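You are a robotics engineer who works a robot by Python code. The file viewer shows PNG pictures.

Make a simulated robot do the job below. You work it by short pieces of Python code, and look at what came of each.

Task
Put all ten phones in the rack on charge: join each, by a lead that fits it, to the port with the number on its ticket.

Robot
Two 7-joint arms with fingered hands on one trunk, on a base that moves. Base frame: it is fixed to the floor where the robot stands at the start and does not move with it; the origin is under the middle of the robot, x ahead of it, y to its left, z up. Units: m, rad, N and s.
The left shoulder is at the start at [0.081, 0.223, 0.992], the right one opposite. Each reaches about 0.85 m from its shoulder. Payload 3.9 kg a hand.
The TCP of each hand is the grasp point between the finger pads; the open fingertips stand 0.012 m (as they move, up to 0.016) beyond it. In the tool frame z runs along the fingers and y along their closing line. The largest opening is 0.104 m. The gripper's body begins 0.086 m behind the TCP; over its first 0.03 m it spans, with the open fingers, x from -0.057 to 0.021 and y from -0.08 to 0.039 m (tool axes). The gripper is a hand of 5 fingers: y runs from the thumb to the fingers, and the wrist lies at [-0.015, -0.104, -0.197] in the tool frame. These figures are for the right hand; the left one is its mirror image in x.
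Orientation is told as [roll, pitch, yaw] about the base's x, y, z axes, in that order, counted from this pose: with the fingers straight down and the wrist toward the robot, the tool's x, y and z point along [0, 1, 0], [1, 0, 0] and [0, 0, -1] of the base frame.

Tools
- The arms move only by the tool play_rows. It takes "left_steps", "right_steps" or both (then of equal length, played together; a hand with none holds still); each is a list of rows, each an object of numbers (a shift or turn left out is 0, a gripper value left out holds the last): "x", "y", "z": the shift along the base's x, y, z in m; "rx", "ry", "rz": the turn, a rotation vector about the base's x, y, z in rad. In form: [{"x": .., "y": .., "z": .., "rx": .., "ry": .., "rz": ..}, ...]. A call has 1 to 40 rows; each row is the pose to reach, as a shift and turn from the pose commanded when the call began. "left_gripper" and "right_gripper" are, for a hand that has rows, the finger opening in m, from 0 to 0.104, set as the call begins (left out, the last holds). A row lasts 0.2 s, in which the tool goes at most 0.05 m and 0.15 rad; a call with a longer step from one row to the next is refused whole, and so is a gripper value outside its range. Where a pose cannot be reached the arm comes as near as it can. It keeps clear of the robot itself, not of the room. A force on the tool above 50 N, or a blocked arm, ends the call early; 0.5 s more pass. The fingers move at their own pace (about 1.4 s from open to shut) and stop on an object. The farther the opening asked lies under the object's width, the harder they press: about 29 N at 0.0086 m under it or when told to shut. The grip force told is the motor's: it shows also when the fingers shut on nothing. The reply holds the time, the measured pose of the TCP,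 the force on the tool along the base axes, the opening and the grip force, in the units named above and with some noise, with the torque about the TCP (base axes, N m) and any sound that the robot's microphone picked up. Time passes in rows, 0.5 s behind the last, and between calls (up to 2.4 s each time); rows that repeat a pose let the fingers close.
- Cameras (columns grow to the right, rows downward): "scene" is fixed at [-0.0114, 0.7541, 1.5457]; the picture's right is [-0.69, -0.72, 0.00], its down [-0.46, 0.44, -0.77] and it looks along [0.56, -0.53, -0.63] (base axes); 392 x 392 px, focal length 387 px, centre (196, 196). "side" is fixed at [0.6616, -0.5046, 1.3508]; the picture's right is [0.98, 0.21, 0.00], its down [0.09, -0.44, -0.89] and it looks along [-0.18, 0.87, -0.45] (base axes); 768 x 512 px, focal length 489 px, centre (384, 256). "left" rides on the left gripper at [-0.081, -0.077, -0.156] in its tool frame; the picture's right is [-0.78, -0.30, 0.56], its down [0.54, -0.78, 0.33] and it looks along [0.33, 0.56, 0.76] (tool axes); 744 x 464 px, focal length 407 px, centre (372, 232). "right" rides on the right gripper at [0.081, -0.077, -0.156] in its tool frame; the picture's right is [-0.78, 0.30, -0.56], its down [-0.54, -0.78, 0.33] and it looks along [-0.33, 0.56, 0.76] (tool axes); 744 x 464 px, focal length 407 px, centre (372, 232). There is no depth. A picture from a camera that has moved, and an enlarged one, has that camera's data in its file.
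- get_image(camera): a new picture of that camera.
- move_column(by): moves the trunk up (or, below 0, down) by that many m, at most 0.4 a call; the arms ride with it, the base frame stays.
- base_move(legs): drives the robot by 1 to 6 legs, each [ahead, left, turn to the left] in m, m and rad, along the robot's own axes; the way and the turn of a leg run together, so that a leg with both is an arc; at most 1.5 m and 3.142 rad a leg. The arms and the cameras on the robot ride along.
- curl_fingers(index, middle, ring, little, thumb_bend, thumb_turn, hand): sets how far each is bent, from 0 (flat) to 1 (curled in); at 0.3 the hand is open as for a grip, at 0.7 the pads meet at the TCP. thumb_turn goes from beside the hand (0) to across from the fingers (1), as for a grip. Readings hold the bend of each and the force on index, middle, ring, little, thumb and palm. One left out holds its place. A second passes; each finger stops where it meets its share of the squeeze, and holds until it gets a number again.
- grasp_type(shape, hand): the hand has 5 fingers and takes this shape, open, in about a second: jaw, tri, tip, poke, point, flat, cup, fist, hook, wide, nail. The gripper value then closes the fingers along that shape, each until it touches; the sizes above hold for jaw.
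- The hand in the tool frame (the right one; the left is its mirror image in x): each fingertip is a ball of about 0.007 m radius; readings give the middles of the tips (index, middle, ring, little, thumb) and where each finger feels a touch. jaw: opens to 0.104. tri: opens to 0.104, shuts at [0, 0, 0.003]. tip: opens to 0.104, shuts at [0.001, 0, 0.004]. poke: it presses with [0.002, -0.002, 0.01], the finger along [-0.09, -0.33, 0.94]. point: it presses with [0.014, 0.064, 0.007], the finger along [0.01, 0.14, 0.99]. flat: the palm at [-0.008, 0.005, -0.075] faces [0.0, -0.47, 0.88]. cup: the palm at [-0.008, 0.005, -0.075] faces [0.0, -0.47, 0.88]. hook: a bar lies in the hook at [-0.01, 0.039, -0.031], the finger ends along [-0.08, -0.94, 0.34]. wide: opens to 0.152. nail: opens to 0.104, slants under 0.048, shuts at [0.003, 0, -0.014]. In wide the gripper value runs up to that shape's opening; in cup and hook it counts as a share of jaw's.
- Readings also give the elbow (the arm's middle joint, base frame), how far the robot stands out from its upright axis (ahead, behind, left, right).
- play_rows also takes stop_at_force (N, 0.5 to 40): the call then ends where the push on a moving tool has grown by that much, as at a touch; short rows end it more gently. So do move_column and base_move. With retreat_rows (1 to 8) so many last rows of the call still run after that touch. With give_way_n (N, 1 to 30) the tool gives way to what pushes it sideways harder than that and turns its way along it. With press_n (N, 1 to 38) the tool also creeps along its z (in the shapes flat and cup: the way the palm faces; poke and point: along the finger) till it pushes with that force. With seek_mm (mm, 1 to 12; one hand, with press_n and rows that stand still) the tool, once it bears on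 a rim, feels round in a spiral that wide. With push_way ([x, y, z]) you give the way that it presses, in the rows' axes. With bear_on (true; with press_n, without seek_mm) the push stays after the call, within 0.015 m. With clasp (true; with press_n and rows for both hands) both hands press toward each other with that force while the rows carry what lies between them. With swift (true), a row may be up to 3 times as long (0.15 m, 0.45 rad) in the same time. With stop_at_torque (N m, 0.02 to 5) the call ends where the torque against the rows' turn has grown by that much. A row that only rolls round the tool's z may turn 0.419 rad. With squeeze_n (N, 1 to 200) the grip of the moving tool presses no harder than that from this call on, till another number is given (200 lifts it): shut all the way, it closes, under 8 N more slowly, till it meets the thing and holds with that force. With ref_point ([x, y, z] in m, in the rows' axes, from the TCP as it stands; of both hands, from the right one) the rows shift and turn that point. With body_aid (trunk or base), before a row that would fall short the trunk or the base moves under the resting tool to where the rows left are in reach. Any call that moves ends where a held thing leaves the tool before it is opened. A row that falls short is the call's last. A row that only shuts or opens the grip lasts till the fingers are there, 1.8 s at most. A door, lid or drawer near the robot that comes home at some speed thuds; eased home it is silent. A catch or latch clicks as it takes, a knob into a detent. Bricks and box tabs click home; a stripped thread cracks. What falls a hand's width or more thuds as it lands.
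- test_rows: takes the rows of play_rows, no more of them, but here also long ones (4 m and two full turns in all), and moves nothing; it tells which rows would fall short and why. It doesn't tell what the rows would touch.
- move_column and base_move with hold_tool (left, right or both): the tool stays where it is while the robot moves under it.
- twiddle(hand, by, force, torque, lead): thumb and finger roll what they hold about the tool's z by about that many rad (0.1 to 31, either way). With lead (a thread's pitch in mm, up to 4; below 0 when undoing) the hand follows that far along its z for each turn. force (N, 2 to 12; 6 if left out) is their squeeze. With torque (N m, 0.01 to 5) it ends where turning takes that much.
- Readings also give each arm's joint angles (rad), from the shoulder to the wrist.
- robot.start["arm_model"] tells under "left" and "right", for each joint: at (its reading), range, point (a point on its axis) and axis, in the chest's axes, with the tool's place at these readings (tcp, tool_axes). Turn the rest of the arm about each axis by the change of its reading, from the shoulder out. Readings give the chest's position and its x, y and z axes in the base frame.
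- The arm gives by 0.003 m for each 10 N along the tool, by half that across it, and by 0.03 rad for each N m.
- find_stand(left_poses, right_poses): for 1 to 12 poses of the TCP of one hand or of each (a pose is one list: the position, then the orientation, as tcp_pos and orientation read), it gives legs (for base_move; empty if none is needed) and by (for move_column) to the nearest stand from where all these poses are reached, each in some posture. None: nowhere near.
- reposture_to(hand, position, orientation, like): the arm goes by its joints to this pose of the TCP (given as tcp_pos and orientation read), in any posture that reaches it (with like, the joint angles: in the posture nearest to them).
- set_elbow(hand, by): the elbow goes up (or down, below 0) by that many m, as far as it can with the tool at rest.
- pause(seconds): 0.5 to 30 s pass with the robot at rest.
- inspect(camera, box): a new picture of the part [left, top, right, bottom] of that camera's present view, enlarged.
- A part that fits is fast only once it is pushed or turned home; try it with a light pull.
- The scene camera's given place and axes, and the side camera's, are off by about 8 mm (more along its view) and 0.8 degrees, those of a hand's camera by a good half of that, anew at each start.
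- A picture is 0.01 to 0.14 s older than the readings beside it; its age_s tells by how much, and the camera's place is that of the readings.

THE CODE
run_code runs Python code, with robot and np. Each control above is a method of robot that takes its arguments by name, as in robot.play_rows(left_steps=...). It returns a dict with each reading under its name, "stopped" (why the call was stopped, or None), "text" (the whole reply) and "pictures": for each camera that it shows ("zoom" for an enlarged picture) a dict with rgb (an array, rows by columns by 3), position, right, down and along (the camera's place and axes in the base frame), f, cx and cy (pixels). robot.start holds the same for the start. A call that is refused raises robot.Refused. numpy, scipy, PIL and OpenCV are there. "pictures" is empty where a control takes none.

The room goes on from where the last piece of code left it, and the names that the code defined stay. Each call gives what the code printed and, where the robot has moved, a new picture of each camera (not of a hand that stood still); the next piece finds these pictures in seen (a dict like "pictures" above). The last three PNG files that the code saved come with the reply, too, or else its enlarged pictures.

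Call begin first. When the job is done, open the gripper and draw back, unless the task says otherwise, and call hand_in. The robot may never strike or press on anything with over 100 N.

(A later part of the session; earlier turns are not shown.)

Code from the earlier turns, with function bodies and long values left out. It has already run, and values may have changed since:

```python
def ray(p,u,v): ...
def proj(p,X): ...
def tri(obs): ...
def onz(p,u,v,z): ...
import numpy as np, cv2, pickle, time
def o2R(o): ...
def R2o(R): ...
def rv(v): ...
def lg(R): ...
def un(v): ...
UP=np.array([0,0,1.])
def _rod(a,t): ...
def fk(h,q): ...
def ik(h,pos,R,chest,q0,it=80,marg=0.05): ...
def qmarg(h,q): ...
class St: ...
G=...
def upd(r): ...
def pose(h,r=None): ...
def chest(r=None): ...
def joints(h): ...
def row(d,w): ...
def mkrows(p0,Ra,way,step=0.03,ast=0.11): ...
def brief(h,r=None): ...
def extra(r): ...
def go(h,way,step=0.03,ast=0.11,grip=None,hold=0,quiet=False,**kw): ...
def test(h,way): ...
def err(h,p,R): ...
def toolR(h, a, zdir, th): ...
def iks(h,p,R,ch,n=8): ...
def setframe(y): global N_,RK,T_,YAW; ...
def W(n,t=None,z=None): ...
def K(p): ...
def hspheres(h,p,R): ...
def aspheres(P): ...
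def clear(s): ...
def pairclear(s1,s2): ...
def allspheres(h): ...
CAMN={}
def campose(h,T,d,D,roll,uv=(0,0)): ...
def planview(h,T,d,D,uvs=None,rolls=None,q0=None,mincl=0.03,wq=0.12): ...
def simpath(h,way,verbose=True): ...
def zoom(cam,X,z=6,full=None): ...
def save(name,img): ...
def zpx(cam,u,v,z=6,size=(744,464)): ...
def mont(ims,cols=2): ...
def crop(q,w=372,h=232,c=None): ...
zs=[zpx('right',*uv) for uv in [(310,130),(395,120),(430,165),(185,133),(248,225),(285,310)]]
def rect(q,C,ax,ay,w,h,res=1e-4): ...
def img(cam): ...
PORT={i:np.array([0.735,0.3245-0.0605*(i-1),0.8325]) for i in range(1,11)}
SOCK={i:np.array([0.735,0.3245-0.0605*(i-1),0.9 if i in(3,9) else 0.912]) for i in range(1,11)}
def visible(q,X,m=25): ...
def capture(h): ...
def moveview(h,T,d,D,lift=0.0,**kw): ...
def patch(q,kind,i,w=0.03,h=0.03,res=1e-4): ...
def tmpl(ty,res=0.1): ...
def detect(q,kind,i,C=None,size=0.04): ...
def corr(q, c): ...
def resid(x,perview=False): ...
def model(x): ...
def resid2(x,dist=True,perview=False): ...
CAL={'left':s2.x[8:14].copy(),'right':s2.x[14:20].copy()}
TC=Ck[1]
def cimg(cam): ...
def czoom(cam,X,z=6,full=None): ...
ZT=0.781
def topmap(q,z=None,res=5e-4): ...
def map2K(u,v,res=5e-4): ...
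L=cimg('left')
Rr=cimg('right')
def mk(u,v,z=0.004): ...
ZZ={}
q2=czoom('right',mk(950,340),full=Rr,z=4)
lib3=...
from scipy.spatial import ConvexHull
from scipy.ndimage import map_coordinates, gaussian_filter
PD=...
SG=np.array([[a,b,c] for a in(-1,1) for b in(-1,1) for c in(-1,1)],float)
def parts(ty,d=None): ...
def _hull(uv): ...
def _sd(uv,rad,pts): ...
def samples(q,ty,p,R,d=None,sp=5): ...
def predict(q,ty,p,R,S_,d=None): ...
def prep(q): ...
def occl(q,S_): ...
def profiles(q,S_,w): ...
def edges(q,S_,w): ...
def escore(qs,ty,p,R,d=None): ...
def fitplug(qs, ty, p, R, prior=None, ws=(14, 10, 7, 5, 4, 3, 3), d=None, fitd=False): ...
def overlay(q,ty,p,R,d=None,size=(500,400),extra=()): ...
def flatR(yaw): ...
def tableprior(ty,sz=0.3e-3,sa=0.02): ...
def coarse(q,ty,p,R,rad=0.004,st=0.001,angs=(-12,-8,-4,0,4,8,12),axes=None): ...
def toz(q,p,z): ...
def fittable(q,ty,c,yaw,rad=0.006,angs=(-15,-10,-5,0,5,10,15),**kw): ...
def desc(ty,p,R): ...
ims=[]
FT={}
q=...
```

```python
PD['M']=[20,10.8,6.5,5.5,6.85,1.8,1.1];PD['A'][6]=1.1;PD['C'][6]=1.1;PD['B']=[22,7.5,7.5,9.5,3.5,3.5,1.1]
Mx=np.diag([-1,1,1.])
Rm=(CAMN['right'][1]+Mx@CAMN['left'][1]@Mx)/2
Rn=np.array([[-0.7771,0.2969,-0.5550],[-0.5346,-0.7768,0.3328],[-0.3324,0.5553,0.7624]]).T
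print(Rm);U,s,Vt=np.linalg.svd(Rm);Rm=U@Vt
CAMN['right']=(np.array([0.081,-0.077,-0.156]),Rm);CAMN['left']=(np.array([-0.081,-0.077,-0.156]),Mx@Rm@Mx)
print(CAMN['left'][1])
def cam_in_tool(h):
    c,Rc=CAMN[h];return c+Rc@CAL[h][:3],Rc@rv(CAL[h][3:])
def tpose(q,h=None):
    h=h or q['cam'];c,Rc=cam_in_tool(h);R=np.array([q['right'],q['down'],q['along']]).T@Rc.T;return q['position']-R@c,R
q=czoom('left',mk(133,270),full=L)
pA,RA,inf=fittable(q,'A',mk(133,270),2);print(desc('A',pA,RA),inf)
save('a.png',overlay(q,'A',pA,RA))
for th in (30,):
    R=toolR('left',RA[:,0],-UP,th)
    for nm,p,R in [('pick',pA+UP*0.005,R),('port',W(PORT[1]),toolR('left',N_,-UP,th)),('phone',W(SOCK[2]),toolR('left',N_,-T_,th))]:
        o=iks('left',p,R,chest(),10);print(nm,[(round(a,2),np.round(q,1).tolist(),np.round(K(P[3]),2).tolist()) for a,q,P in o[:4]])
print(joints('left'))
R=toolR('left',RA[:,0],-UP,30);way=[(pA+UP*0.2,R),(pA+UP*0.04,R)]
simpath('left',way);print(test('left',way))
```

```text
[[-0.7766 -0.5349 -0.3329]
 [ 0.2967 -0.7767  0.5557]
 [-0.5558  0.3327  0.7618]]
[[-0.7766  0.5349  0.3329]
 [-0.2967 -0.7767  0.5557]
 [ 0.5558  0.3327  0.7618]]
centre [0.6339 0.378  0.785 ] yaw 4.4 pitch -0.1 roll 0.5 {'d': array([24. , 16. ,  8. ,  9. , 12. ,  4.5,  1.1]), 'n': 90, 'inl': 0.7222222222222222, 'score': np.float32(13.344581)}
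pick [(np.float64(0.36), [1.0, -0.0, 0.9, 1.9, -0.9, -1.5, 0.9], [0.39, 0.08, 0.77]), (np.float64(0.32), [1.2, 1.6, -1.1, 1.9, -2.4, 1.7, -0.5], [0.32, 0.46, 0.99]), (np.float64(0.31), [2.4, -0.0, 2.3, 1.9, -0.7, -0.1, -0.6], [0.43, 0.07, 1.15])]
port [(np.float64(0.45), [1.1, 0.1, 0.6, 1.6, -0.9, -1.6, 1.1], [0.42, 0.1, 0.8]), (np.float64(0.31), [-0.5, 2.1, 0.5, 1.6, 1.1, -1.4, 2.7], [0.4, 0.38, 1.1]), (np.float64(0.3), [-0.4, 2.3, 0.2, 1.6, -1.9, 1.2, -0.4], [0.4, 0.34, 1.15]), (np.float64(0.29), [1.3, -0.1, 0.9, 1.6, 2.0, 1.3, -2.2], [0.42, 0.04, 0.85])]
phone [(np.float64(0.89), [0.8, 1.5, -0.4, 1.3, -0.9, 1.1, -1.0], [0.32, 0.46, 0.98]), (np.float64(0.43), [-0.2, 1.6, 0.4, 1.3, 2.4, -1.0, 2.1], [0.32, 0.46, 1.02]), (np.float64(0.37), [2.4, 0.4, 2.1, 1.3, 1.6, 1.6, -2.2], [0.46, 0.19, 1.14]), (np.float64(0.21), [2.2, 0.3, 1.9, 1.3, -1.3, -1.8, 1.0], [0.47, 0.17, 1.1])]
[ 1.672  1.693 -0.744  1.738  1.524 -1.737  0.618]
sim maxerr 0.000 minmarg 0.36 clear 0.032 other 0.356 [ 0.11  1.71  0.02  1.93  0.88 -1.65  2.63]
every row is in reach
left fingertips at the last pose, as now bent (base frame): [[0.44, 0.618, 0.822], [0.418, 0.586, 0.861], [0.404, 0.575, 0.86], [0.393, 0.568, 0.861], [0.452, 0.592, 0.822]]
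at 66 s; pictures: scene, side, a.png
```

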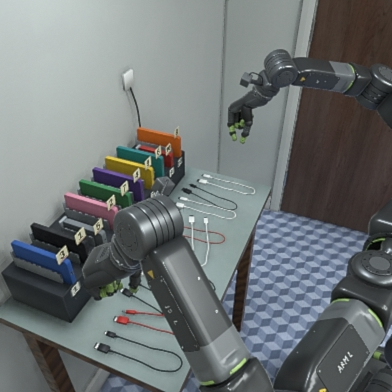

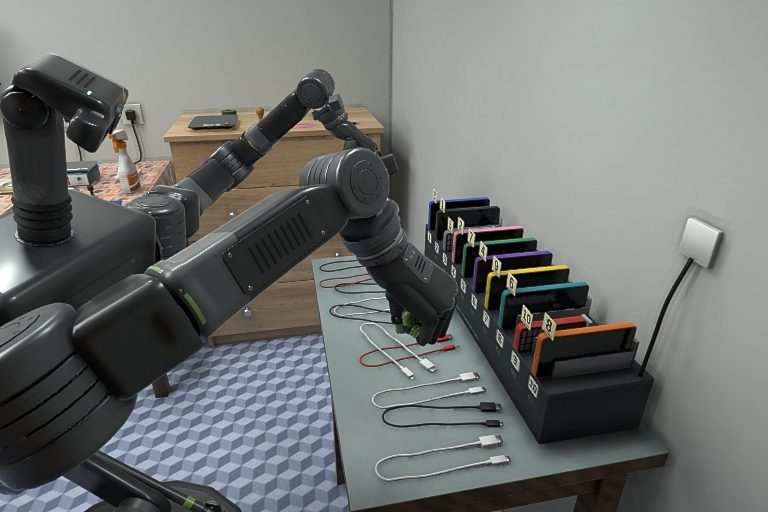

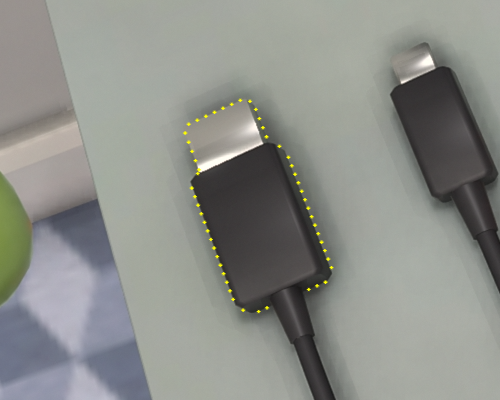

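```python
def servo(h,p,R,tol=0.0004,atol=0.004,n=3,**kw):
    for i in range(n+1):
        q=cimg(h);p0,Ra=tpose(q);e=p-p0;w=lg(R@Ra.T)
        if (np.linalg.norm(e)<tol and np.linalg.norm(w)<atol) or i==n:break
        m=max(1,int(np.ceil(max(np.linalg.norm(e)/0.02,np.linalg.norm(w)/0.1))))
        r=upd(robot.play_rows(**{h+'_steps':[row(e*(k+1)/m,w*(k+1)/m) for k in range(m)]+[row(e,w)]},**kw))
        if r['stopped']:print('servo stop',r['stopped']);q=cimg(h);break
    return q,e*1000,np.degrees(w)
BALL=np.array([0,0,0.0033])
h='left';Rg=toolR(h,RA[:,0],-UP,30);cg=pA-RA[:,0]*0.013;cg[2]=ZT+0.008;pg=cg-Rg@BALL
r=go(h,[(pg+UP*0.2,Rg),(pg+UP*0.03,Rg)],grip=0.023,hold=1);print(brief(h),r['left_fingertips'])
q,e,w=servo(h,pg+UP*0.03,Rg);print(e,w)
z=czoom(h,pA,z=4,full=q);p2,R2,inf=fittable(z,'A',pA-RA[:,0]*0.012,4);print(desc('A',p2,R2),inf)
pt,Rt=tpose(q);ft=np.array(G.r['left_fingertips'])@Rt.T+pt
save('a.png',overlay(z,'A',p2,R2,size=(744,464),extra=[ft[0],ft[4]]))
```

```text
left p=[0.4325 0.5962 0.8217] o=[-0.517  0.     2.055] F=[-0.4, 0.1, -0.4] gap=0.0221 grip=0.1 ff=[0.0, 0.0, 0.0, 0.1, 0.0, 0.0] q=[0.342, 1.679, -0.197, 1.991, 0.86, -1.689, 2.641] stop=None [[-0.0003, 0.0188, 0.0035], [0.0096, -0.0038, -0.047], [0.0249, -0.0067, -0.0555], [0.0362, -0.0082, -0.0615], [0.0007, -0.0212, 0.0029]]
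[0.7759 0.2768 0.6471] [0.1172 0.0445 0.0421]
centre [0.6342 0.3779 0.7849] yaw 4.7 pitch 0.2 roll 0.1 {'d': array([24. , 16. ,  8. ,  9. , 12. ,  4.5,  1.1]), 'n': 87, 'inl': 0.7126436781609196, 'score': np.float32(10.948379)}
at 73 s; pictures: scene, left, side, a.png
```

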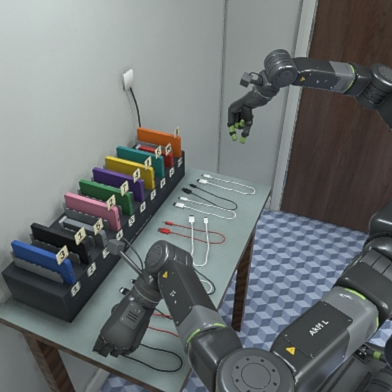

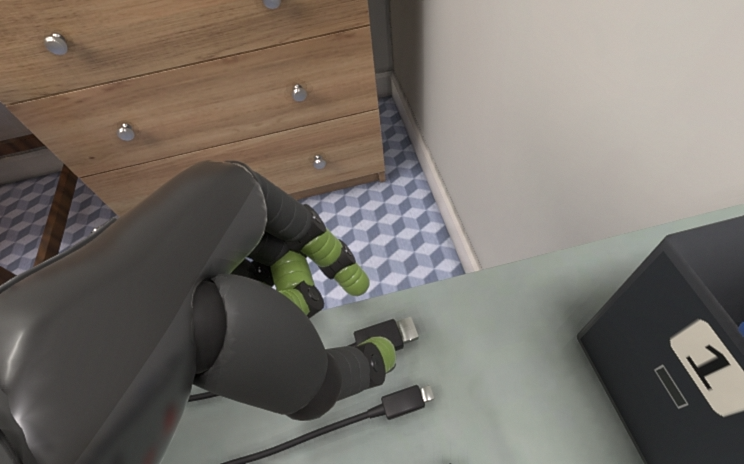

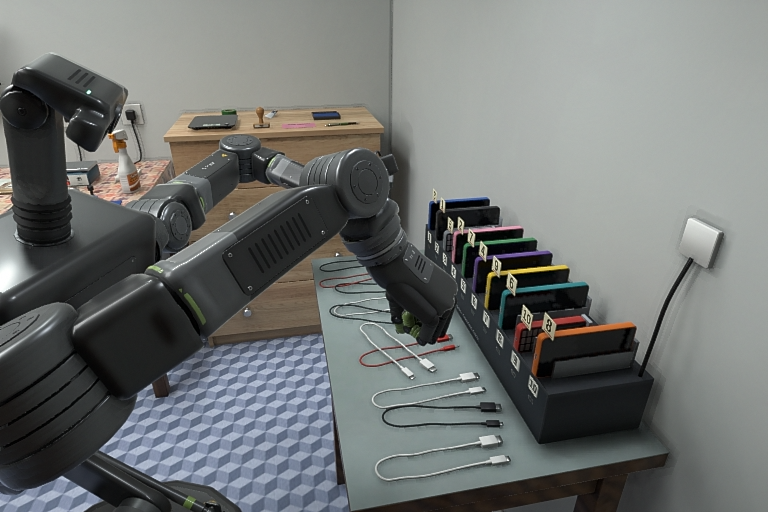

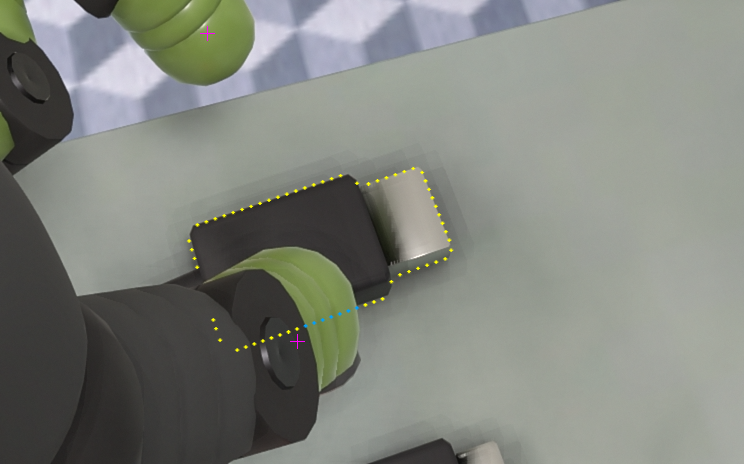

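```python
def meas():
    q=cimg('left');pt,Rt=tpose(q);z=czoom('left',pA,z=6,full=q);p3,R3,inf=fitplug([z],'A',p2,R2,tableprior('A',5e-5,0.005),ws=(10,6,4,3));return K(pt)*1000,K(p3-p2)*1000,K(pose('left')[0])*1000
b=meas();cum=np.zeros(3)
for d,nr in [((0,0,0),1),((0,0,0),3),((1,0,0),2),((1,0,0),2),((-0.5,0,0),2),((-0.5,0,0),2),((-1,0,0),4),((0,1,0),2),((0,-0.5,0),2),((0,-0.5,0),2),((0,0,1),2),((0,0,1),2),((0,0,-1),2),((0,0,-1),2)]:
    r=upd(robot.play_rows(left_steps=[row(W(*d)*1e-3,np.zeros(3))]*nr));m=meas();cum+=d
    print(d,'cum',cum,'cam',np.round(m[0]-b[0],2),'plug seen',np.round(m[1],2),'tcp',np.round(m[2]-b[2],2),r['left_joint angles'][:3])
```

```text
(0, 0, 0) cum [0. 0. 0.] cam [0.36 0.03 0.19] plug seen [-0.24 -0.02  0.06] tcp [0.49 0.12 0.2 ] [0.361, 1.703, -0.229]
(0, 0, 0) cum [0. 0. 0.] cam [ 0.32  0.01 -0.02] plug seen [-0.2  -0.    0.06] tcp [0.45 0.03 0.1 ] [0.361, 1.702, -0.229]
(1, 0, 0) cum [1. 0. 0.] cam [ 1.73 -0.54 -1.34] plug seen [-0.46 -0.91  0.06] tcp [3.39 1.81 0.  ] [0.354, 1.691, -0.216]
(1, 0, 0) cum [2. 0. 0.] cam [ 0.6  -0.55  0.19] plug seen [-0.25  0.17  0.06] tcp [ 1.17 -0.07 -1.3 ] [0.354, 1.689, -0.213]
(-0.5, 0, 0) cum [1.5 0.  0. ] cam [ 0.55 -0.56  0.09] plug seen [-0.28  0.14  0.06] tcp [ 1.17 -0.07 -1.4 ] [0.354, 1.689, -0.213]
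(-0.5, 0, 0) cum [1. 0. 0.] cam [ 0.27  0.65 -0.05] plug seen [-0.57  0.55  0.06] tcp [1.06 0.2  1.5 ] [0.36, 1.7, -0.225]
(-1, 0, 0) cum [0. 0. 0.] cam [-1.32  0.   -1.31] plug seen [-0.45  0.26  0.06] tcp [-0.67  0.72 -0.3 ] [0.367, 1.709, -0.239]
(0, 1, 0) cum [0. 1. 0.] cam [-2.03  0.1  -1.27] plug seen [-0.41 -0.34  0.06] tcp [-0.98  0.75  0.7 ] [0.37, 1.714, -0.246]
(0, -0.5, 0) cum [0.  0.5 0. ] cam [-2.07  0.18 -1.13] plug seen [-0.42 -0.35  0.06] tcp [-0.94  0.84  0.8 ] [0.37, 1.714, -0.246]
(0, -0.5, 0) cum [0. 0. 0.] cam [-2.07  0.2  -1.12] plug seen [-0.43 -0.34  0.06] tcp [-1.04  0.88  0.8 ] [0.37, 1.714, -0.246]
(0, 0, 1) cum [0. 0. 1.] cam [-0.79 -1.67  1.05] plug seen [-0.81 -0.67  0.06] tcp [0.03 0.32 0.5 ] [0.361, 1.702, -0.227]
(0, 0, 1) cum [0. 0. 2.] cam [-2.33 -0.4   1.83] plug seen [0.31 0.36 0.06] tcp [-1.02  1.42  2.2 ] [0.368, 1.709, -0.234]
(0, 0, -1) cum [0. 0. 1.] cam [-2.38 -0.37  1.74] plug seen [0.18 0.33 0.06] tcp [-0.98  1.51  2.1 ] [0.368, 1.709, -0.234]
(0, 0, -1) cum [0. 0. 0.] cam [-0.6  -0.25 -0.21] plug seen [-0.72  0.31  0.06] tcp [0.3 0.2 1.5] [0.363, 1.702, -0.229]
at 81 s; pictures: scene, side, 264_zoom.png, 267_zoom.png, 270_zoom.png
```

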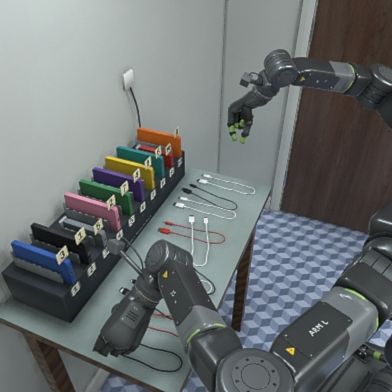

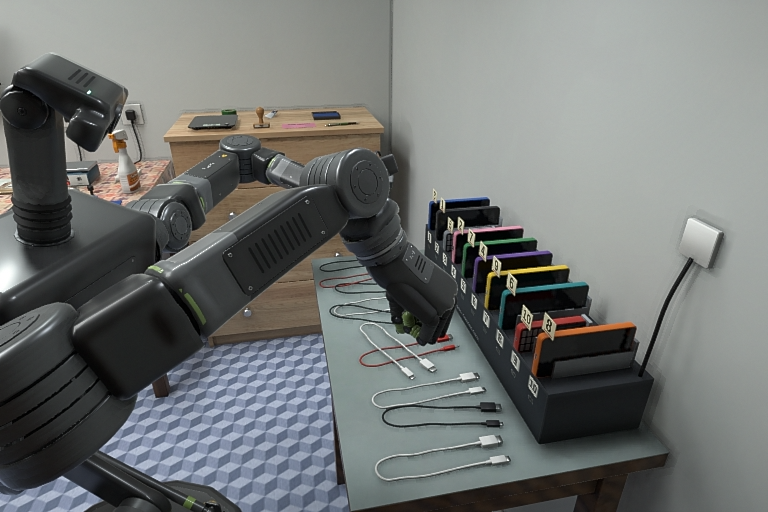

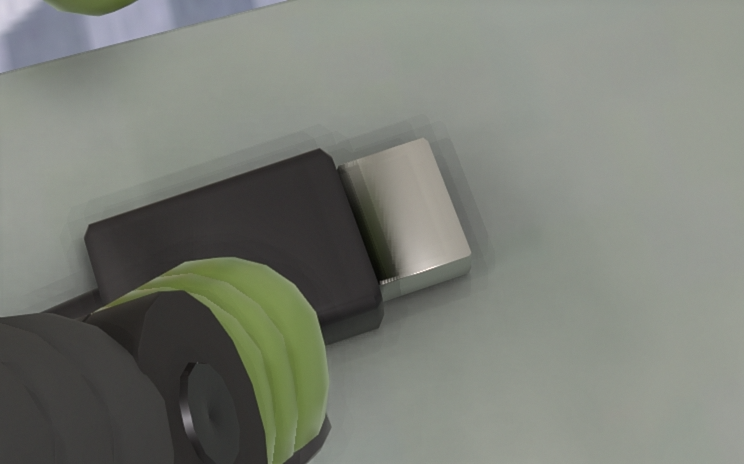

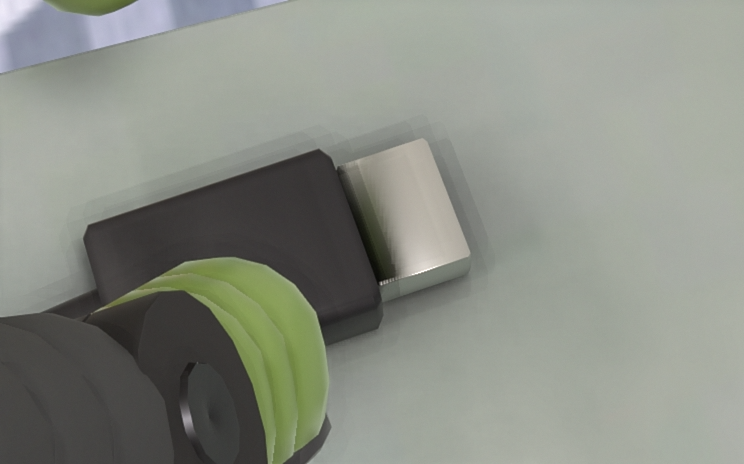

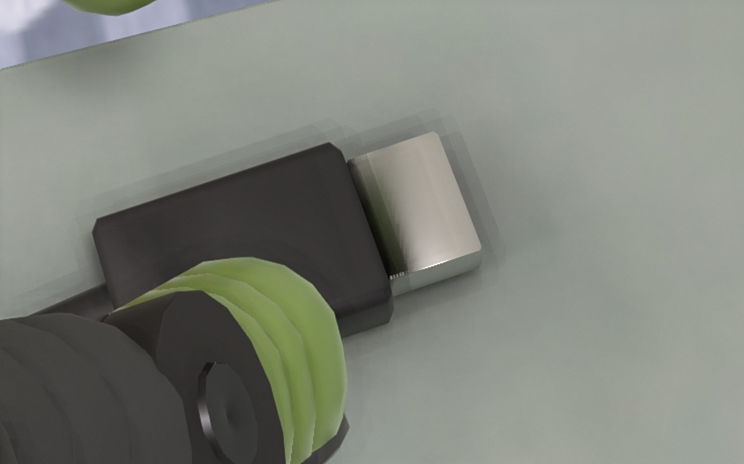

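```python
cg=p2-R2[:,0]*0.013;cg[2]=ZT+0.008;pg=cg-Rg@(BALL+[0,-0.0005,0])
def rel(h,d,w=(0,0,0),n=None,hold=0,grip=None,**kw):
    d=np.array(d,float);w=np.array(w,float);n=n or max(1,int(np.ceil(max(np.linalg.norm(d)/0.025,np.linalg.norm(w)/0.1))))
    a={h+'_steps':[row(d*(k+1)/n,w*(k+1)/n) for k in range(n)]+[row(d,w)]*hold}
    if grip is not None:a[h+'_gripper']=grip
    r=upd(robot.play_rows(**a,**kw));ex=extra(r)
    if ex:print('  !',ex)
    return r
q=cimg(h);pt,Rt=tpose(q);rel(h,pg+UP*0.012-pt,n=3,hold=1)
q=cimg(h);pt,Rt=tpose(q);print(K(pt-pg)*1000)
r=rel(h,pg-UP*0.004-pt,n=12,stop_at_force=2.5);print(brief(h))
q=cimg(h);pt,Rt=tpose(q);print(K(pt-pg)*1000,G.r['left_fingertips'])
z=czoom(h,pA,z=4,full=q);save('a.png',overlay(z,'A',p2,R2,size=(744,464)))
```

```text
[ 1.0713 -0.1432 12.2695]
  ! ["stopped in row 12 (left hand): the force on the tool changed by as much as was asked; the commanded pose now lies on the row's line, as far along as the tool got"]
left p=[0.4318 0.5975 0.7923] o=[-0.521  0.004  2.053] F=[0.3, -0.1, -0.1] gap=0.0234 grip=0.0 ff=[0.1, 0.1, 0.0, 0.0, 0.1, 0.0] q=[0.326, 1.655, -0.257, 1.991, 0.813, -1.644, 2.688] stop=stopped in row 12 (left hand): the force on the tool changed by as much as was asked; the commanded pose now lies on the row's line, as far along as the tool got
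[-0.7528 -0.0085 -0.8139] [[-0.0003, 0.0188, 0.0035], [0.0096, -0.0038, -0.047], [0.0249, -0.0067, -0.0555], [0.0362, -0.0082, -0.0615], [-0.0002, -0.0192, 0.0024]]
at 85 s; pictures: scene, left, side, a.png
```

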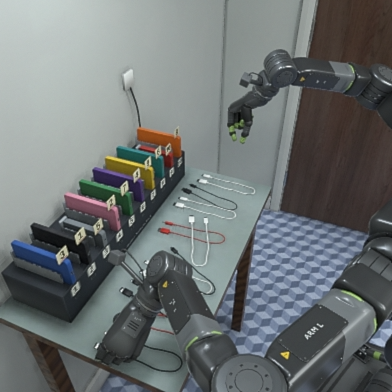

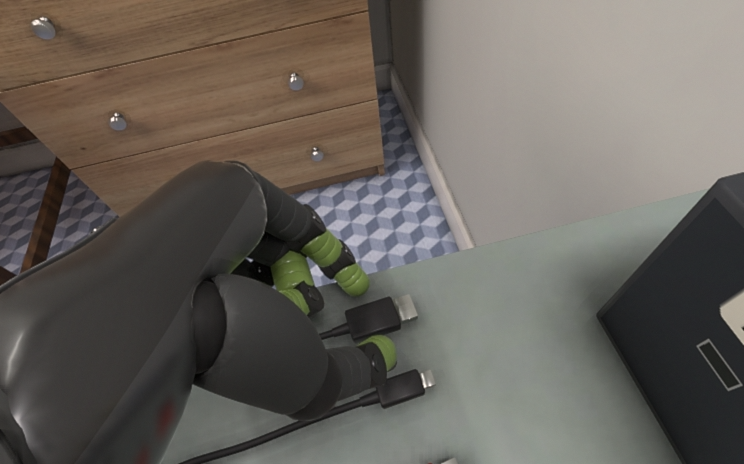

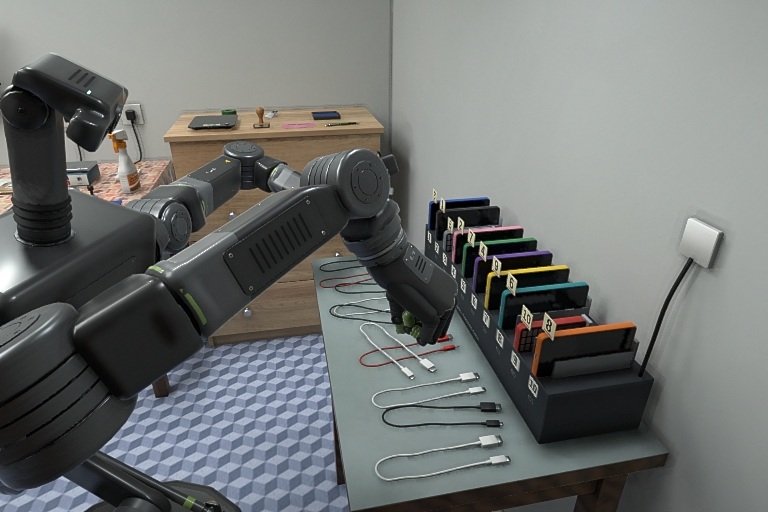

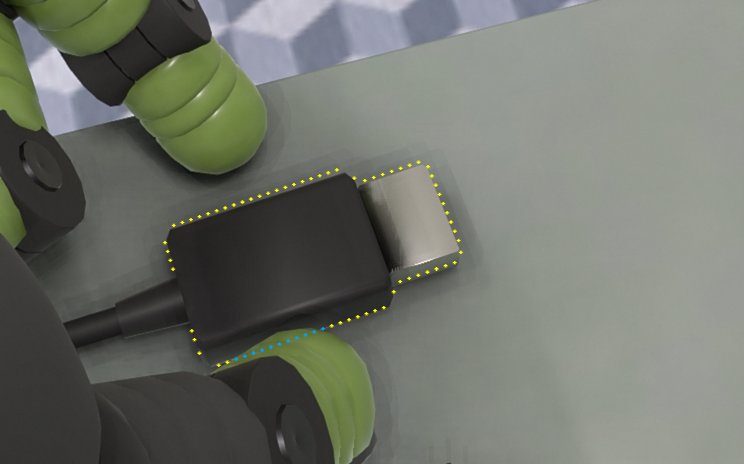

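```python
r=rel(h,[0,0,0],n=1,hold=3,grip=0.0,squeeze_n=8);print(r['text'][:900])
q=cimg(h);z=czoom(h,pA,z=4,full=q);a=overlay(z,'A',p2,R2,size=(744,464))
r=rel(h,[0,0,0.024],n=4,hold=1);print(brief(h),r['left_fingertips'])
q=cimg(h);z=czoom(h,pA+UP*0.024,z=4,full=q);b=overlay(z,'A',p2+UP*0.024,R2,size=(744,464))
save('a.png',mont([a,b]))
```

```text
time_s: 86.5
left_tcp_pos: [0.429, 0.5949, 0.7918]
left_orientation: [-0.522, 0.004, 2.053]
left_contact_force: [1.0, 0.5, 2.3]
left_mean force: [0.33, -0.15, 1.28]
left_torque: [-0.02, -0.04, 0.0]
left_finger_gap: 0.0125
left_grip_force: 5.3
left_shape: tip
left_bend: [0.65, 0.98, 1.0, 1.0, 0.66, 1.0]
left_finger forces: [4.3, 0.0, 0.0, 0.1, 4.0, 0.0]
left_fingertips: [[-0.001, 0.0131, 0.0037], [0.0088, -0.0041, -0.0551], [0.0247, -0.0074, -0.0633], [0.0365, -0.0067, -0.0684], [-0.0007, -0.0135, 0.003]]
left_touch: [[-0.0002, 0.008, 0.0039], -, -, -, [0.0009, -0.0076, 0.0048]]
left_joint angles: [0.325, 1.653, -0.255, 1.995, 0.812, -1.648, 2.69]
left_elbow: [0.0997, 0.5515, 1.0191]
right_tcp_pos: [0.596, 0.0081, 0.985]
right_orientation: [0.225, 0.192, -0.049]
right_contact_force: [-0.9, -0.6, -0.4]
right_mean force: [-0.01, -0.07, -0.03]
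right_torque: [0.01, 0.0, -0.02]
right_finger_ga
  ! ['stopped in row 4 (left hand): the held thing left the tool; the commanded pose is now the measured one']
left p=[0.4304 0.5964 0.803 ] o=[-0.522  0.004  2.053] F=[-0.2, 0.4, 1.0] gap=0.0014 grip=0.1 ff=[0.0, 0.0, 0.0, 0.0, 0.0, 0.0] q=[0.34, 1.67, -0.25, 1.997, 0.834, -1.655, 2.679] stop=stopped in row 4 (left hand): the held thing left the tool; the commanded pose is now the measured one [[-0.0011, 0.0087, 0.0051], [0.0084, -0.004, -0.0472], [0.0253, -0.0073, -0.0551], [0.0365, -0.0083, -0.0617], [0.0002, -0.009, 0.0024]]
at 88 s; pictures: scene, left, side, a.png
```

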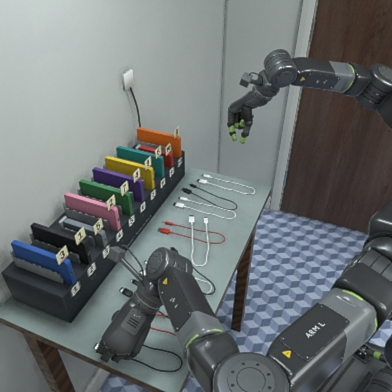

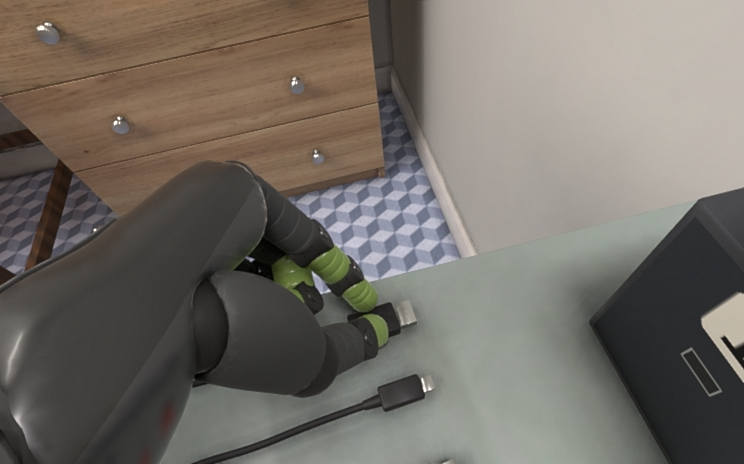

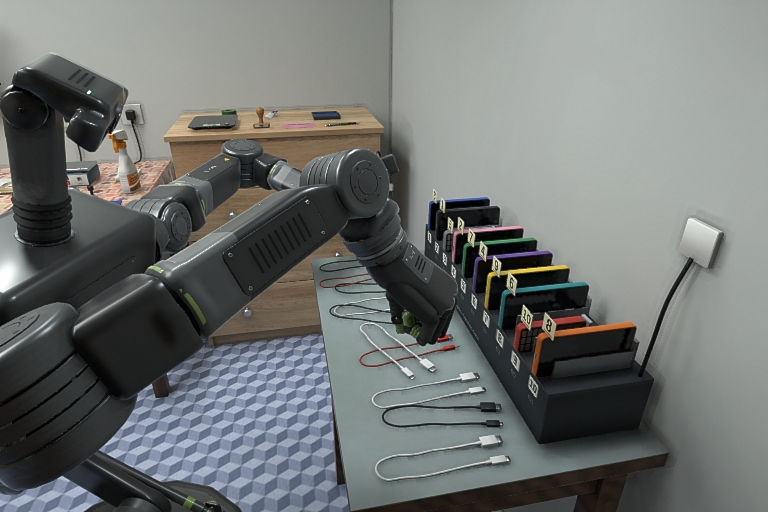

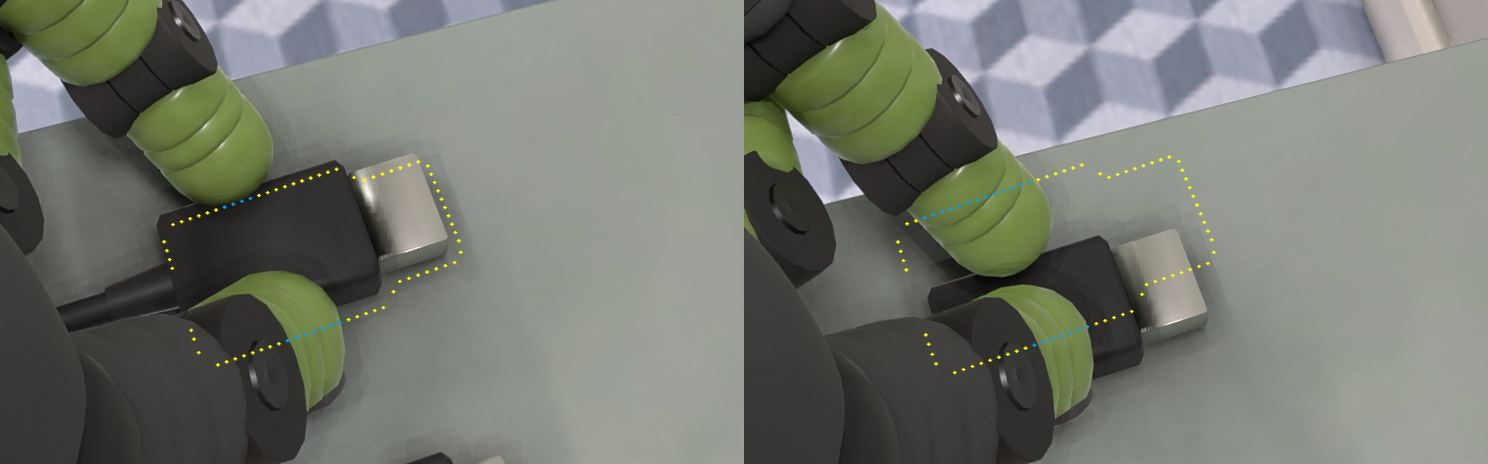

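```python
rel(h,[0,0,0.012],n=2,hold=2,grip=0.024)
q=cimg(h);z=czoom(h,pA,z=4,full=q);p2,R2,inf=fittable(z,'A',p2-R2[:,0]*0.012,4);print(desc('A',p2,R2),inf)
Rg=toolR(h,R2[:,0],-UP,30);cg=p2-R2[:,0]*0.011;cg[2]=ZT+0.008;pg=cg-Rg@BALL
pt,Rt=tpose(q);rel(h,pg+UP*0.003-pt,lg(Rg@Rt.T),n=4,hold=1)
r=rel(h,[0,0,0],n=1,hold=4,press_n=5,push_way=[0,0,-1]);print(brief(h),r.get('left_touch'));print(K(tpose(cimg(h))[0]-pg)*1000)
r=rel(h,[0,0,0],n=1,hold=5,grip=0.0,squeeze_n=8,press_n=5,push_way=[0,0,-1]);print(brief(h),r['left_fingertips'],r.get('left_touch'));print(K(tpose(cimg(h))[0]-pg)*1000)
q=cimg(h);z=czoom(h,pA,z=4,full=q);a=overlay(z,'A',p2,R2,size=(744,464))
r=rel(h,[0,0,0.024],n=4,hold=1);print(brief(h),r['left_fingertips'],r.get('left_touch'))
q=cimg(h);z=czoom(h,pA+UP*0.02,z=4,full=q);b=z['rgb']
save('a.png',mont([a,b]))
```

```text
centre [0.6338 0.3783 0.785 ] yaw 4.2 pitch 0.1 roll 0.1 {'d': array([24. , 16. ,  8. ,  9. , 12. ,  4.5,  1.1]), 'n': 94, 'inl': 0.7127659574468085, 'score': np.float32(10.527507)}
left p=[0.4319 0.5986 0.7921] o=[-0.532  0.002  2.051] F=[-0.35, -0.43, 2.5] gap=0.0232 grip=0.0 ff=[0.0, 0.1, 0.0, 0.1, 6.0, 0.1] q=[0.326, 1.646, -0.258, 1.983, 0.796, -1.639, 2.684] stop=None [None, None, None, None, [0.0055, -0.0228, 0.0123]]
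[ 0.3878  0.9681 -0.4855]
left p=[0.4324 0.5988 0.7919] o=[-0.532  0.002  2.05 ] F=[0.24, -1.62, 4.73] gap=0.0099 grip=7.8 ff=[7.2, 0.0, 0.1, 0.0, 10.5, 0.0] q=[0.326, 1.644, -0.258, 1.983, 0.794, -1.639, 2.686] stop=None [[-0.0008, 0.0103, 0.004], [0.0086, -0.0021, -0.0582], [0.0248, -0.0053, -0.0647], [0.0367, -0.0068, -0.0699], [-0.0008, -0.0155, 0.0026]] [[0.0006, 0.0061, 0.0051], None, None, None, [0.0015, -0.0105, 0.0052]]
[ 0.9546  0.9091 -0.6819]
left p=[0.4333 0.5974 0.8117] o=[-0.527  0.001  2.053] F=[-0.2, 0.6, 0.1] gap=0.0041 grip=0.1 ff=[0.1, 0.1, 0.0, 0.0, 0.1, 0.1] q=[0.353, 1.663, -0.229, 1.988, 0.833, -1.672, 2.653] stop=None [[-0.0009, 0.0081, 0.0042], [0.0087, -0.0038, -0.0485], [0.025, -0.0068, -0.0557], [0.0357, -0.0089, -0.0611], [-0.0001, -0.008, 0.0029]] None
at 95 s; pictures: scene, left, side, a.png
```

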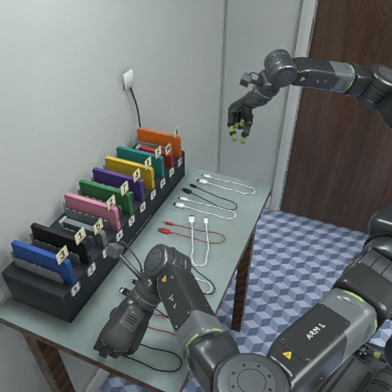

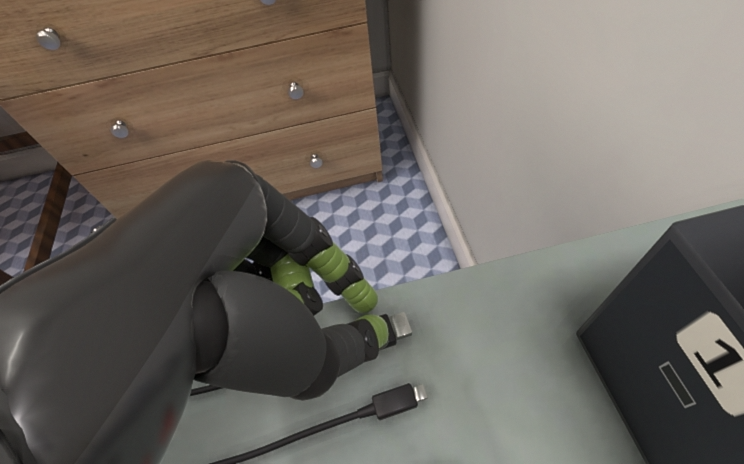

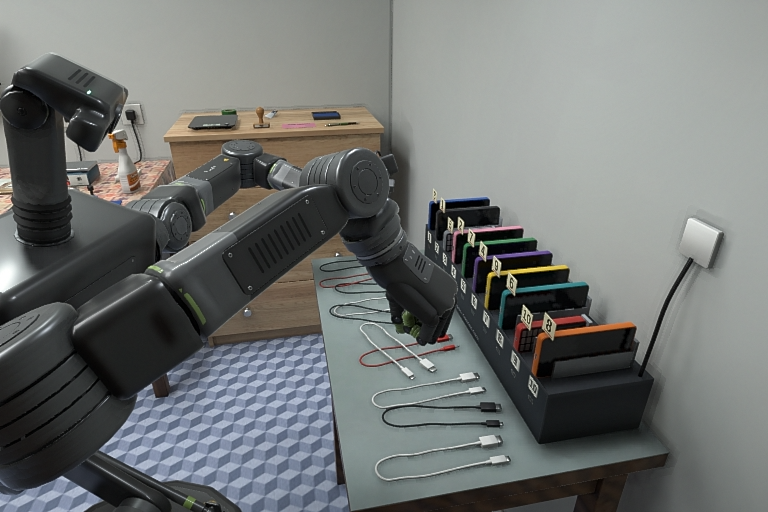

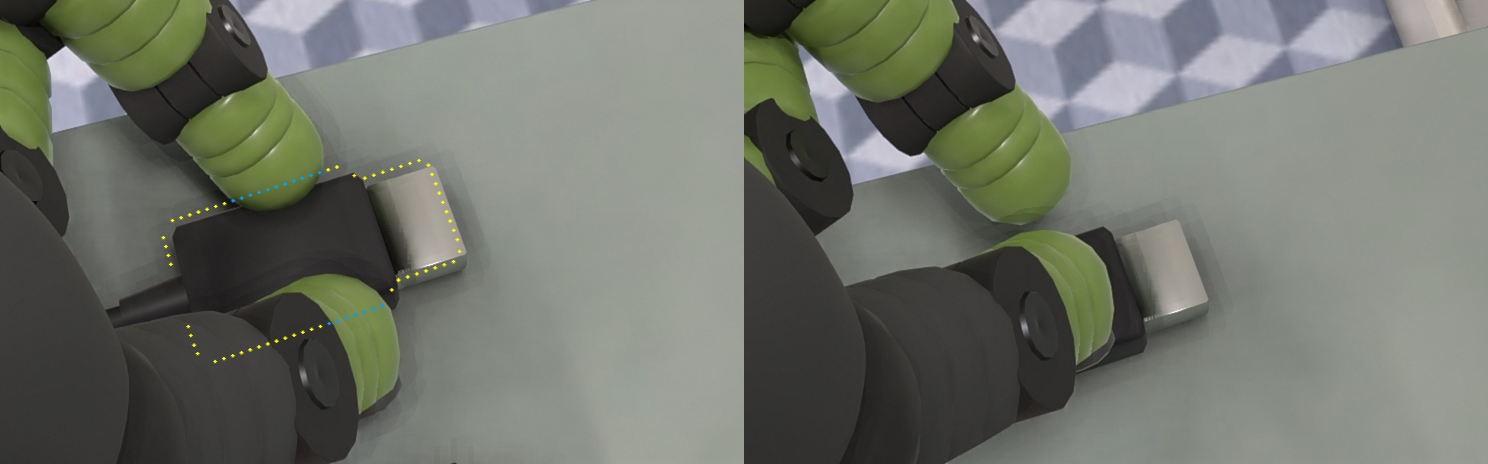

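```python
rel(h,[0,0,0.03],n=2)
upd(robot.grasp_type(shape='nail',hand=h))
r=rel(h,[0,0,0],n=1,hold=2,grip=0.024);print(r['left_fingertips'])
def tipmid(h):
    f=np.array(G.r[h+'_fingertips']);return (f[0]+f[4])/2
NAIL=np.array([0.0028,0,-0.0148])
def nailmid(h): return NAIL*[1 if h=='right' else -1,1,1]
Rg=toolR(h,R2[:,0],-UP,0);cg=p2-R2[:,0]*0.012;cg[2]=ZT+0.0085;pg=cg-Rg@nailmid(h)
way=[(pg+UP*0.025,Rg)];simpath(h,way);print(test(h,way)[:100])
r=go(h,way,hold=1);print(brief(h))
q=cimg(h);z=czoom(h,pA,z=4,full=q);p2,R2,inf=fittable(z,'A',p2-R2[:,0]*0.012,4);print(desc('A',p2,R2),inf)
pt,Rt=tpose(q);ft=np.array(G.r['left_fingertips'])@Rt.T+pt
save('a.png',overlay(z,'A',p2,R2,size=(744,464),extra=[ft[0],ft[4]]))
```

```text
! ['stopped in row 1 (left hand): the held thing left the tool; the commanded pose is now the measured one']
[[-0.0022, 0.0188, -0.0148], [0.0095, -0.0037, -0.0474], [0.0245, -0.0072, -0.0549], [0.0359, -0.0084, -0.0619], [-0.0032, -0.0201, -0.0145]]
sim maxerr 0.032 minmarg 0.05 clear -0.012 other 0.393 [ 1.44  1.35 -1.11  1.58  0.94 -1.96  2.1 ]
every row is in reach
left fingertips at the last pose, as now bent (base frame): [[0.424, 0.615, 0.
left p=[0.4299 0.5965 0.7999] o=[-0.004 -0.002  2.047] F=[-0.7, 0.5, 0.8] gap=0.0242 grip=0.1 ff=[0.0, 0.0, 0.1, 0.1, 0.0, 0.0] q=[1.543, 1.365, -1.236, 1.593, 0.972, -2.025, 2.121] stop=None
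centre [0.635  0.3776 0.7849] yaw 4.3 pitch 0.7 roll -0.3 {'d': array([24. , 16. ,  8. ,  9. , 12. ,  4.5,  1.1]), 'n': 119, 'inl': 0.7310924369747899, 'score': np.float32(11.8002205)}
at 101 s; pictures: scene, left, side, a.png
```

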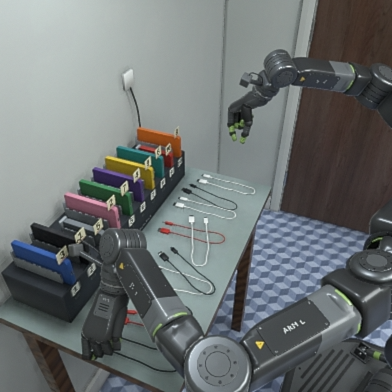

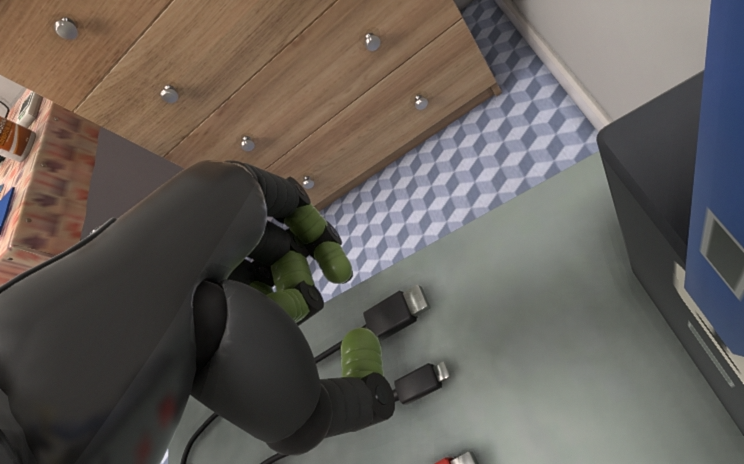

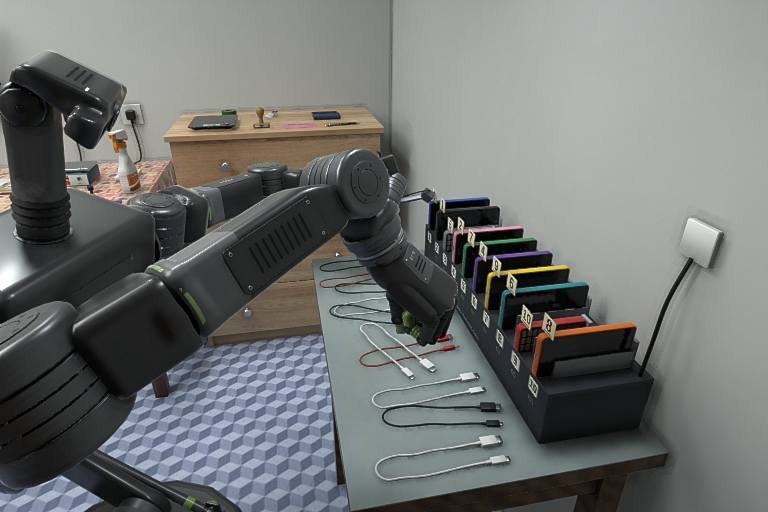

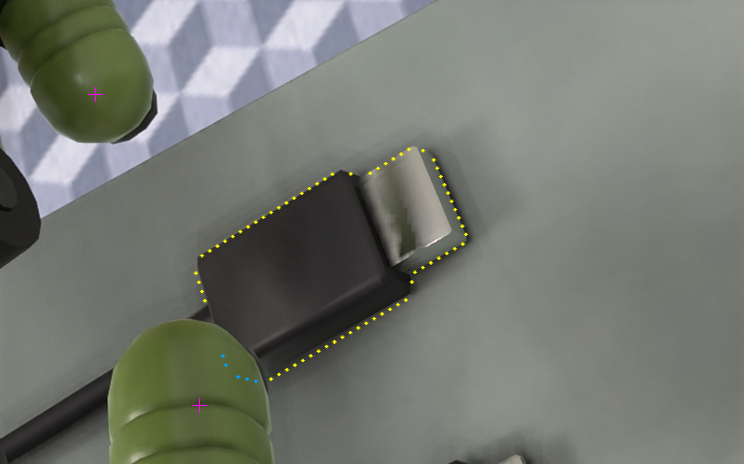

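```python
def safego(h,way,mincl=0.004,**kw):
    res=simpath(h,way,False);t=test(h,way)
    if 'every row' not in t:print('UNREACH',t[:400]);return None
    if res[:,2].min()<min(mincl,res[0,2]-0.001) or res[:,3].min()<0.01:print('CLEARANCE',res[:,2].min(),res[:,3].min());return None
    return go(h,way,**kw)
Rg=toolR(h,R2[:,0],-UP,25);cg=p2-R2[:,0]*0.012;cg[2]=ZT+0.0085;pg=cg-Rg@nailmid(h)
r=safego(h,[(pg+UP*0.025,Rg)],hold=1);print(brief(h))
q=cimg(h);z=czoom(h,pA,z=4,full=q);p2,R2,inf=fittable(z,'A',p2-R2[:,0]*0.012,4);print(desc('A',p2,R2),inf)
cg=p2-R2[:,0]*0.012;cg[2]=ZT+0.0085;pg=cg-Rg@(nailmid(h)+[0,-0.001,0])
pt,Rt=tpose(q);rel(h,pg+UP*0.004-pt,lg(Rg@Rt.T),n=4,hold=1);print(brief(h),G.r.get('left_touch'));print(K(tpose(cimg(h))[0]-pg)*1000)
r=rel(h,[0,0,0],n=1,hold=6,press_n=3,push_way=[0,0,-1]);print(brief(h),r.get('left_touch'));print(K(tpose(cimg(h))[0]-pg)*1000)
q=cimg(h);z=czoom(h,pA,z=4,full=q);save('a.png',overlay(z,'A',p2,R2,size=(744,464)))
```

```text
left p=[0.4388 0.5984 0.8001] o=[-0.451  0.005  2.048] F=[-0.2, -0.7, 0.1] gap=0.0242 grip=0.1 ff=[0.1, 0.1, 0.0, 0.0, 0.0, 0.0] q=[1.431, 1.545, -1.25, 1.915, 0.806, -1.749, 2.527] stop=None
centre [0.6345 0.3782 0.7849] yaw 4.6 pitch 0.2 roll 0.0 {'d': array([24. , 16. ,  8. ,  9. , 12. ,  4.5,  1.1]), 'n': 95, 'inl': 0.7263157894736842, 'score': np.float32(13.2688875)}
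left p=[0.4364 0.6018 0.7797] o=[-0.445  0.     2.057] F=[0.3, -0.6, 0.2] gap=0.0242 grip=0.1 ff=[0.0, 0.0, 0.1, 0.0, 0.0, 0.0] q=[1.391, 1.538, -1.276, 1.902, 0.789, -1.712, 2.564] stop=None None
[-1.0348  3.2061  3.7595]
left p=[0.4364 0.6021 0.7763] o=[-0.444  0.002  2.057] F=[-0.2, -0.1, 2.05] gap=0.0241 grip=0.2 ff=[0.1, 0.0, 0.0, 0.0, 3.4, 0.0] q=[1.386, 1.538, -1.276, 1.897, 0.789, -1.703, 2.567] stop=None [None, None, None, None, [0.002, -0.0313, -0.0116]]
[-0.1125  1.5207  1.3467]
at 106 s; pictures: scene, left, side, a.png
```

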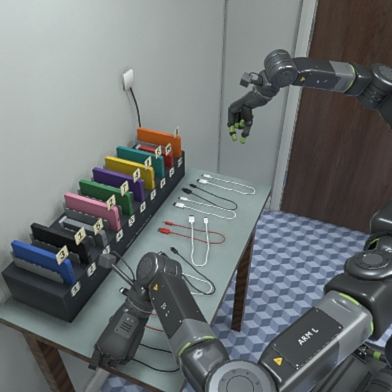

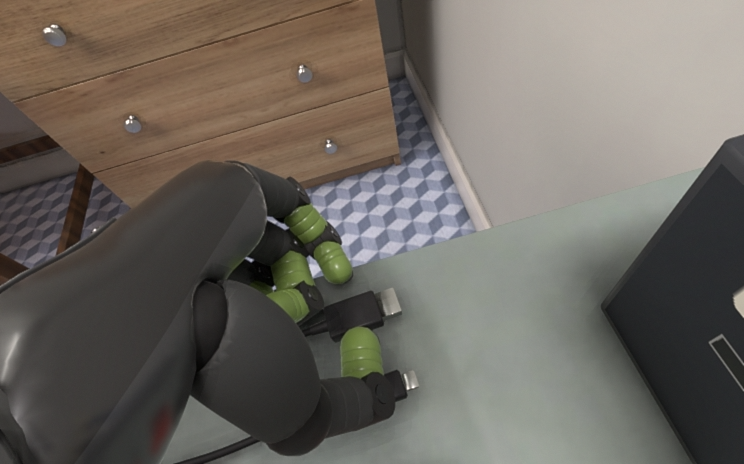

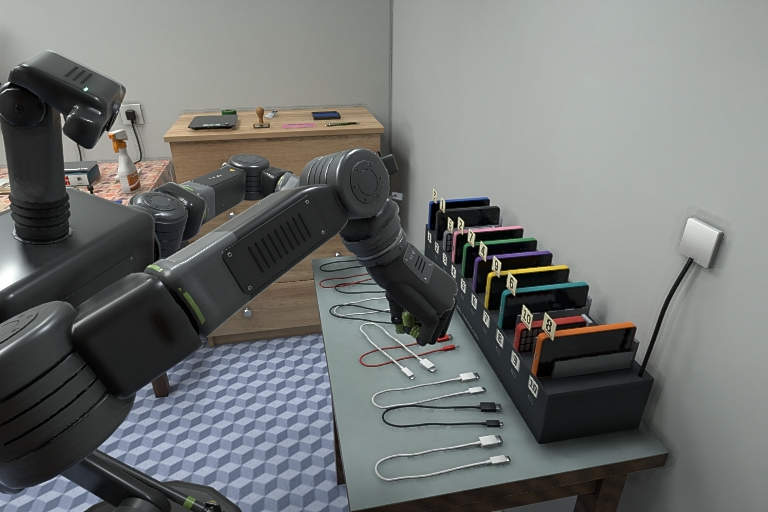

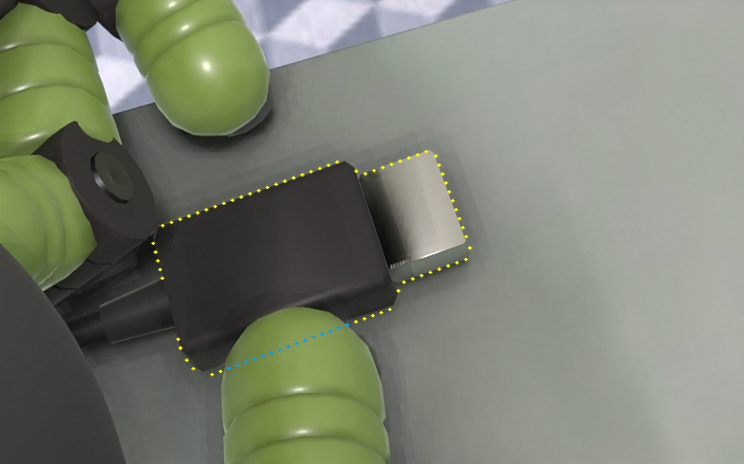

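```python
r=rel(h,[0,0,0],n=1,hold=7,grip=0.0,squeeze_n=5,press_n=3,push_way=[0,0,-1]);print(brief(h),r['left_fingertips'][::4],r.get('left_touch'));print(K(tpose(cimg(h))[0]-pg)*1000)
q=cimg(h);z=czoom(h,pA,z=4,full=q);a=overlay(z,'A',p2,R2,size=(744,464))
r=rel(h,[0,0,0.024],n=3,hold=2);print(brief(h),r['left_fingertips'][::4],r.get('left_touch'))
q=cimg(h);z=czoom(h,pA+UP*0.02,z=4,full=q);b=z['rgb']
save('a.png',mont([a,b]))
```

```text
left p=[0.436  0.6018 0.7762] o=[-0.445 -0.001  2.057] F=[0.24, -0.43, 3.32] gap=0.0104 grip=4.8 ff=[6.7, 0.0, 0.0, 0.0, 7.1, 0.0] q=[1.382, 1.536, -1.276, 1.901, 0.787, -1.707, 2.569] stop=None [[-0.0023, 0.0119, -0.0122], [-0.0026, -0.0148, -0.0147]] [[0.0006, 0.007, -0.0084], None, None, None, [-0.0004, -0.0088, -0.0096]]
[-1.1553  2.0743  1.8247]
left p=[0.4354 0.6021 0.7997] o=[-0.443 -0.001  2.057] F=[-0.22, -0.53, 0.34] gap=0.0104 grip=2.8 ff=[3.5, 0.0, 0.0, 0.0, 3.7, 0.0] q=[1.412, 1.545, -1.232, 1.909, 0.806, -1.758, 2.524] stop=None [[-0.0023, 0.0119, -0.0122], [-0.0026, -0.0148, -0.0147]] [[-0.0004, 0.0073, -0.0082], None, None, None, [0.0001, -0.0096, -0.0084]]
at 110 s; pictures: scene, left, side, a.png
```

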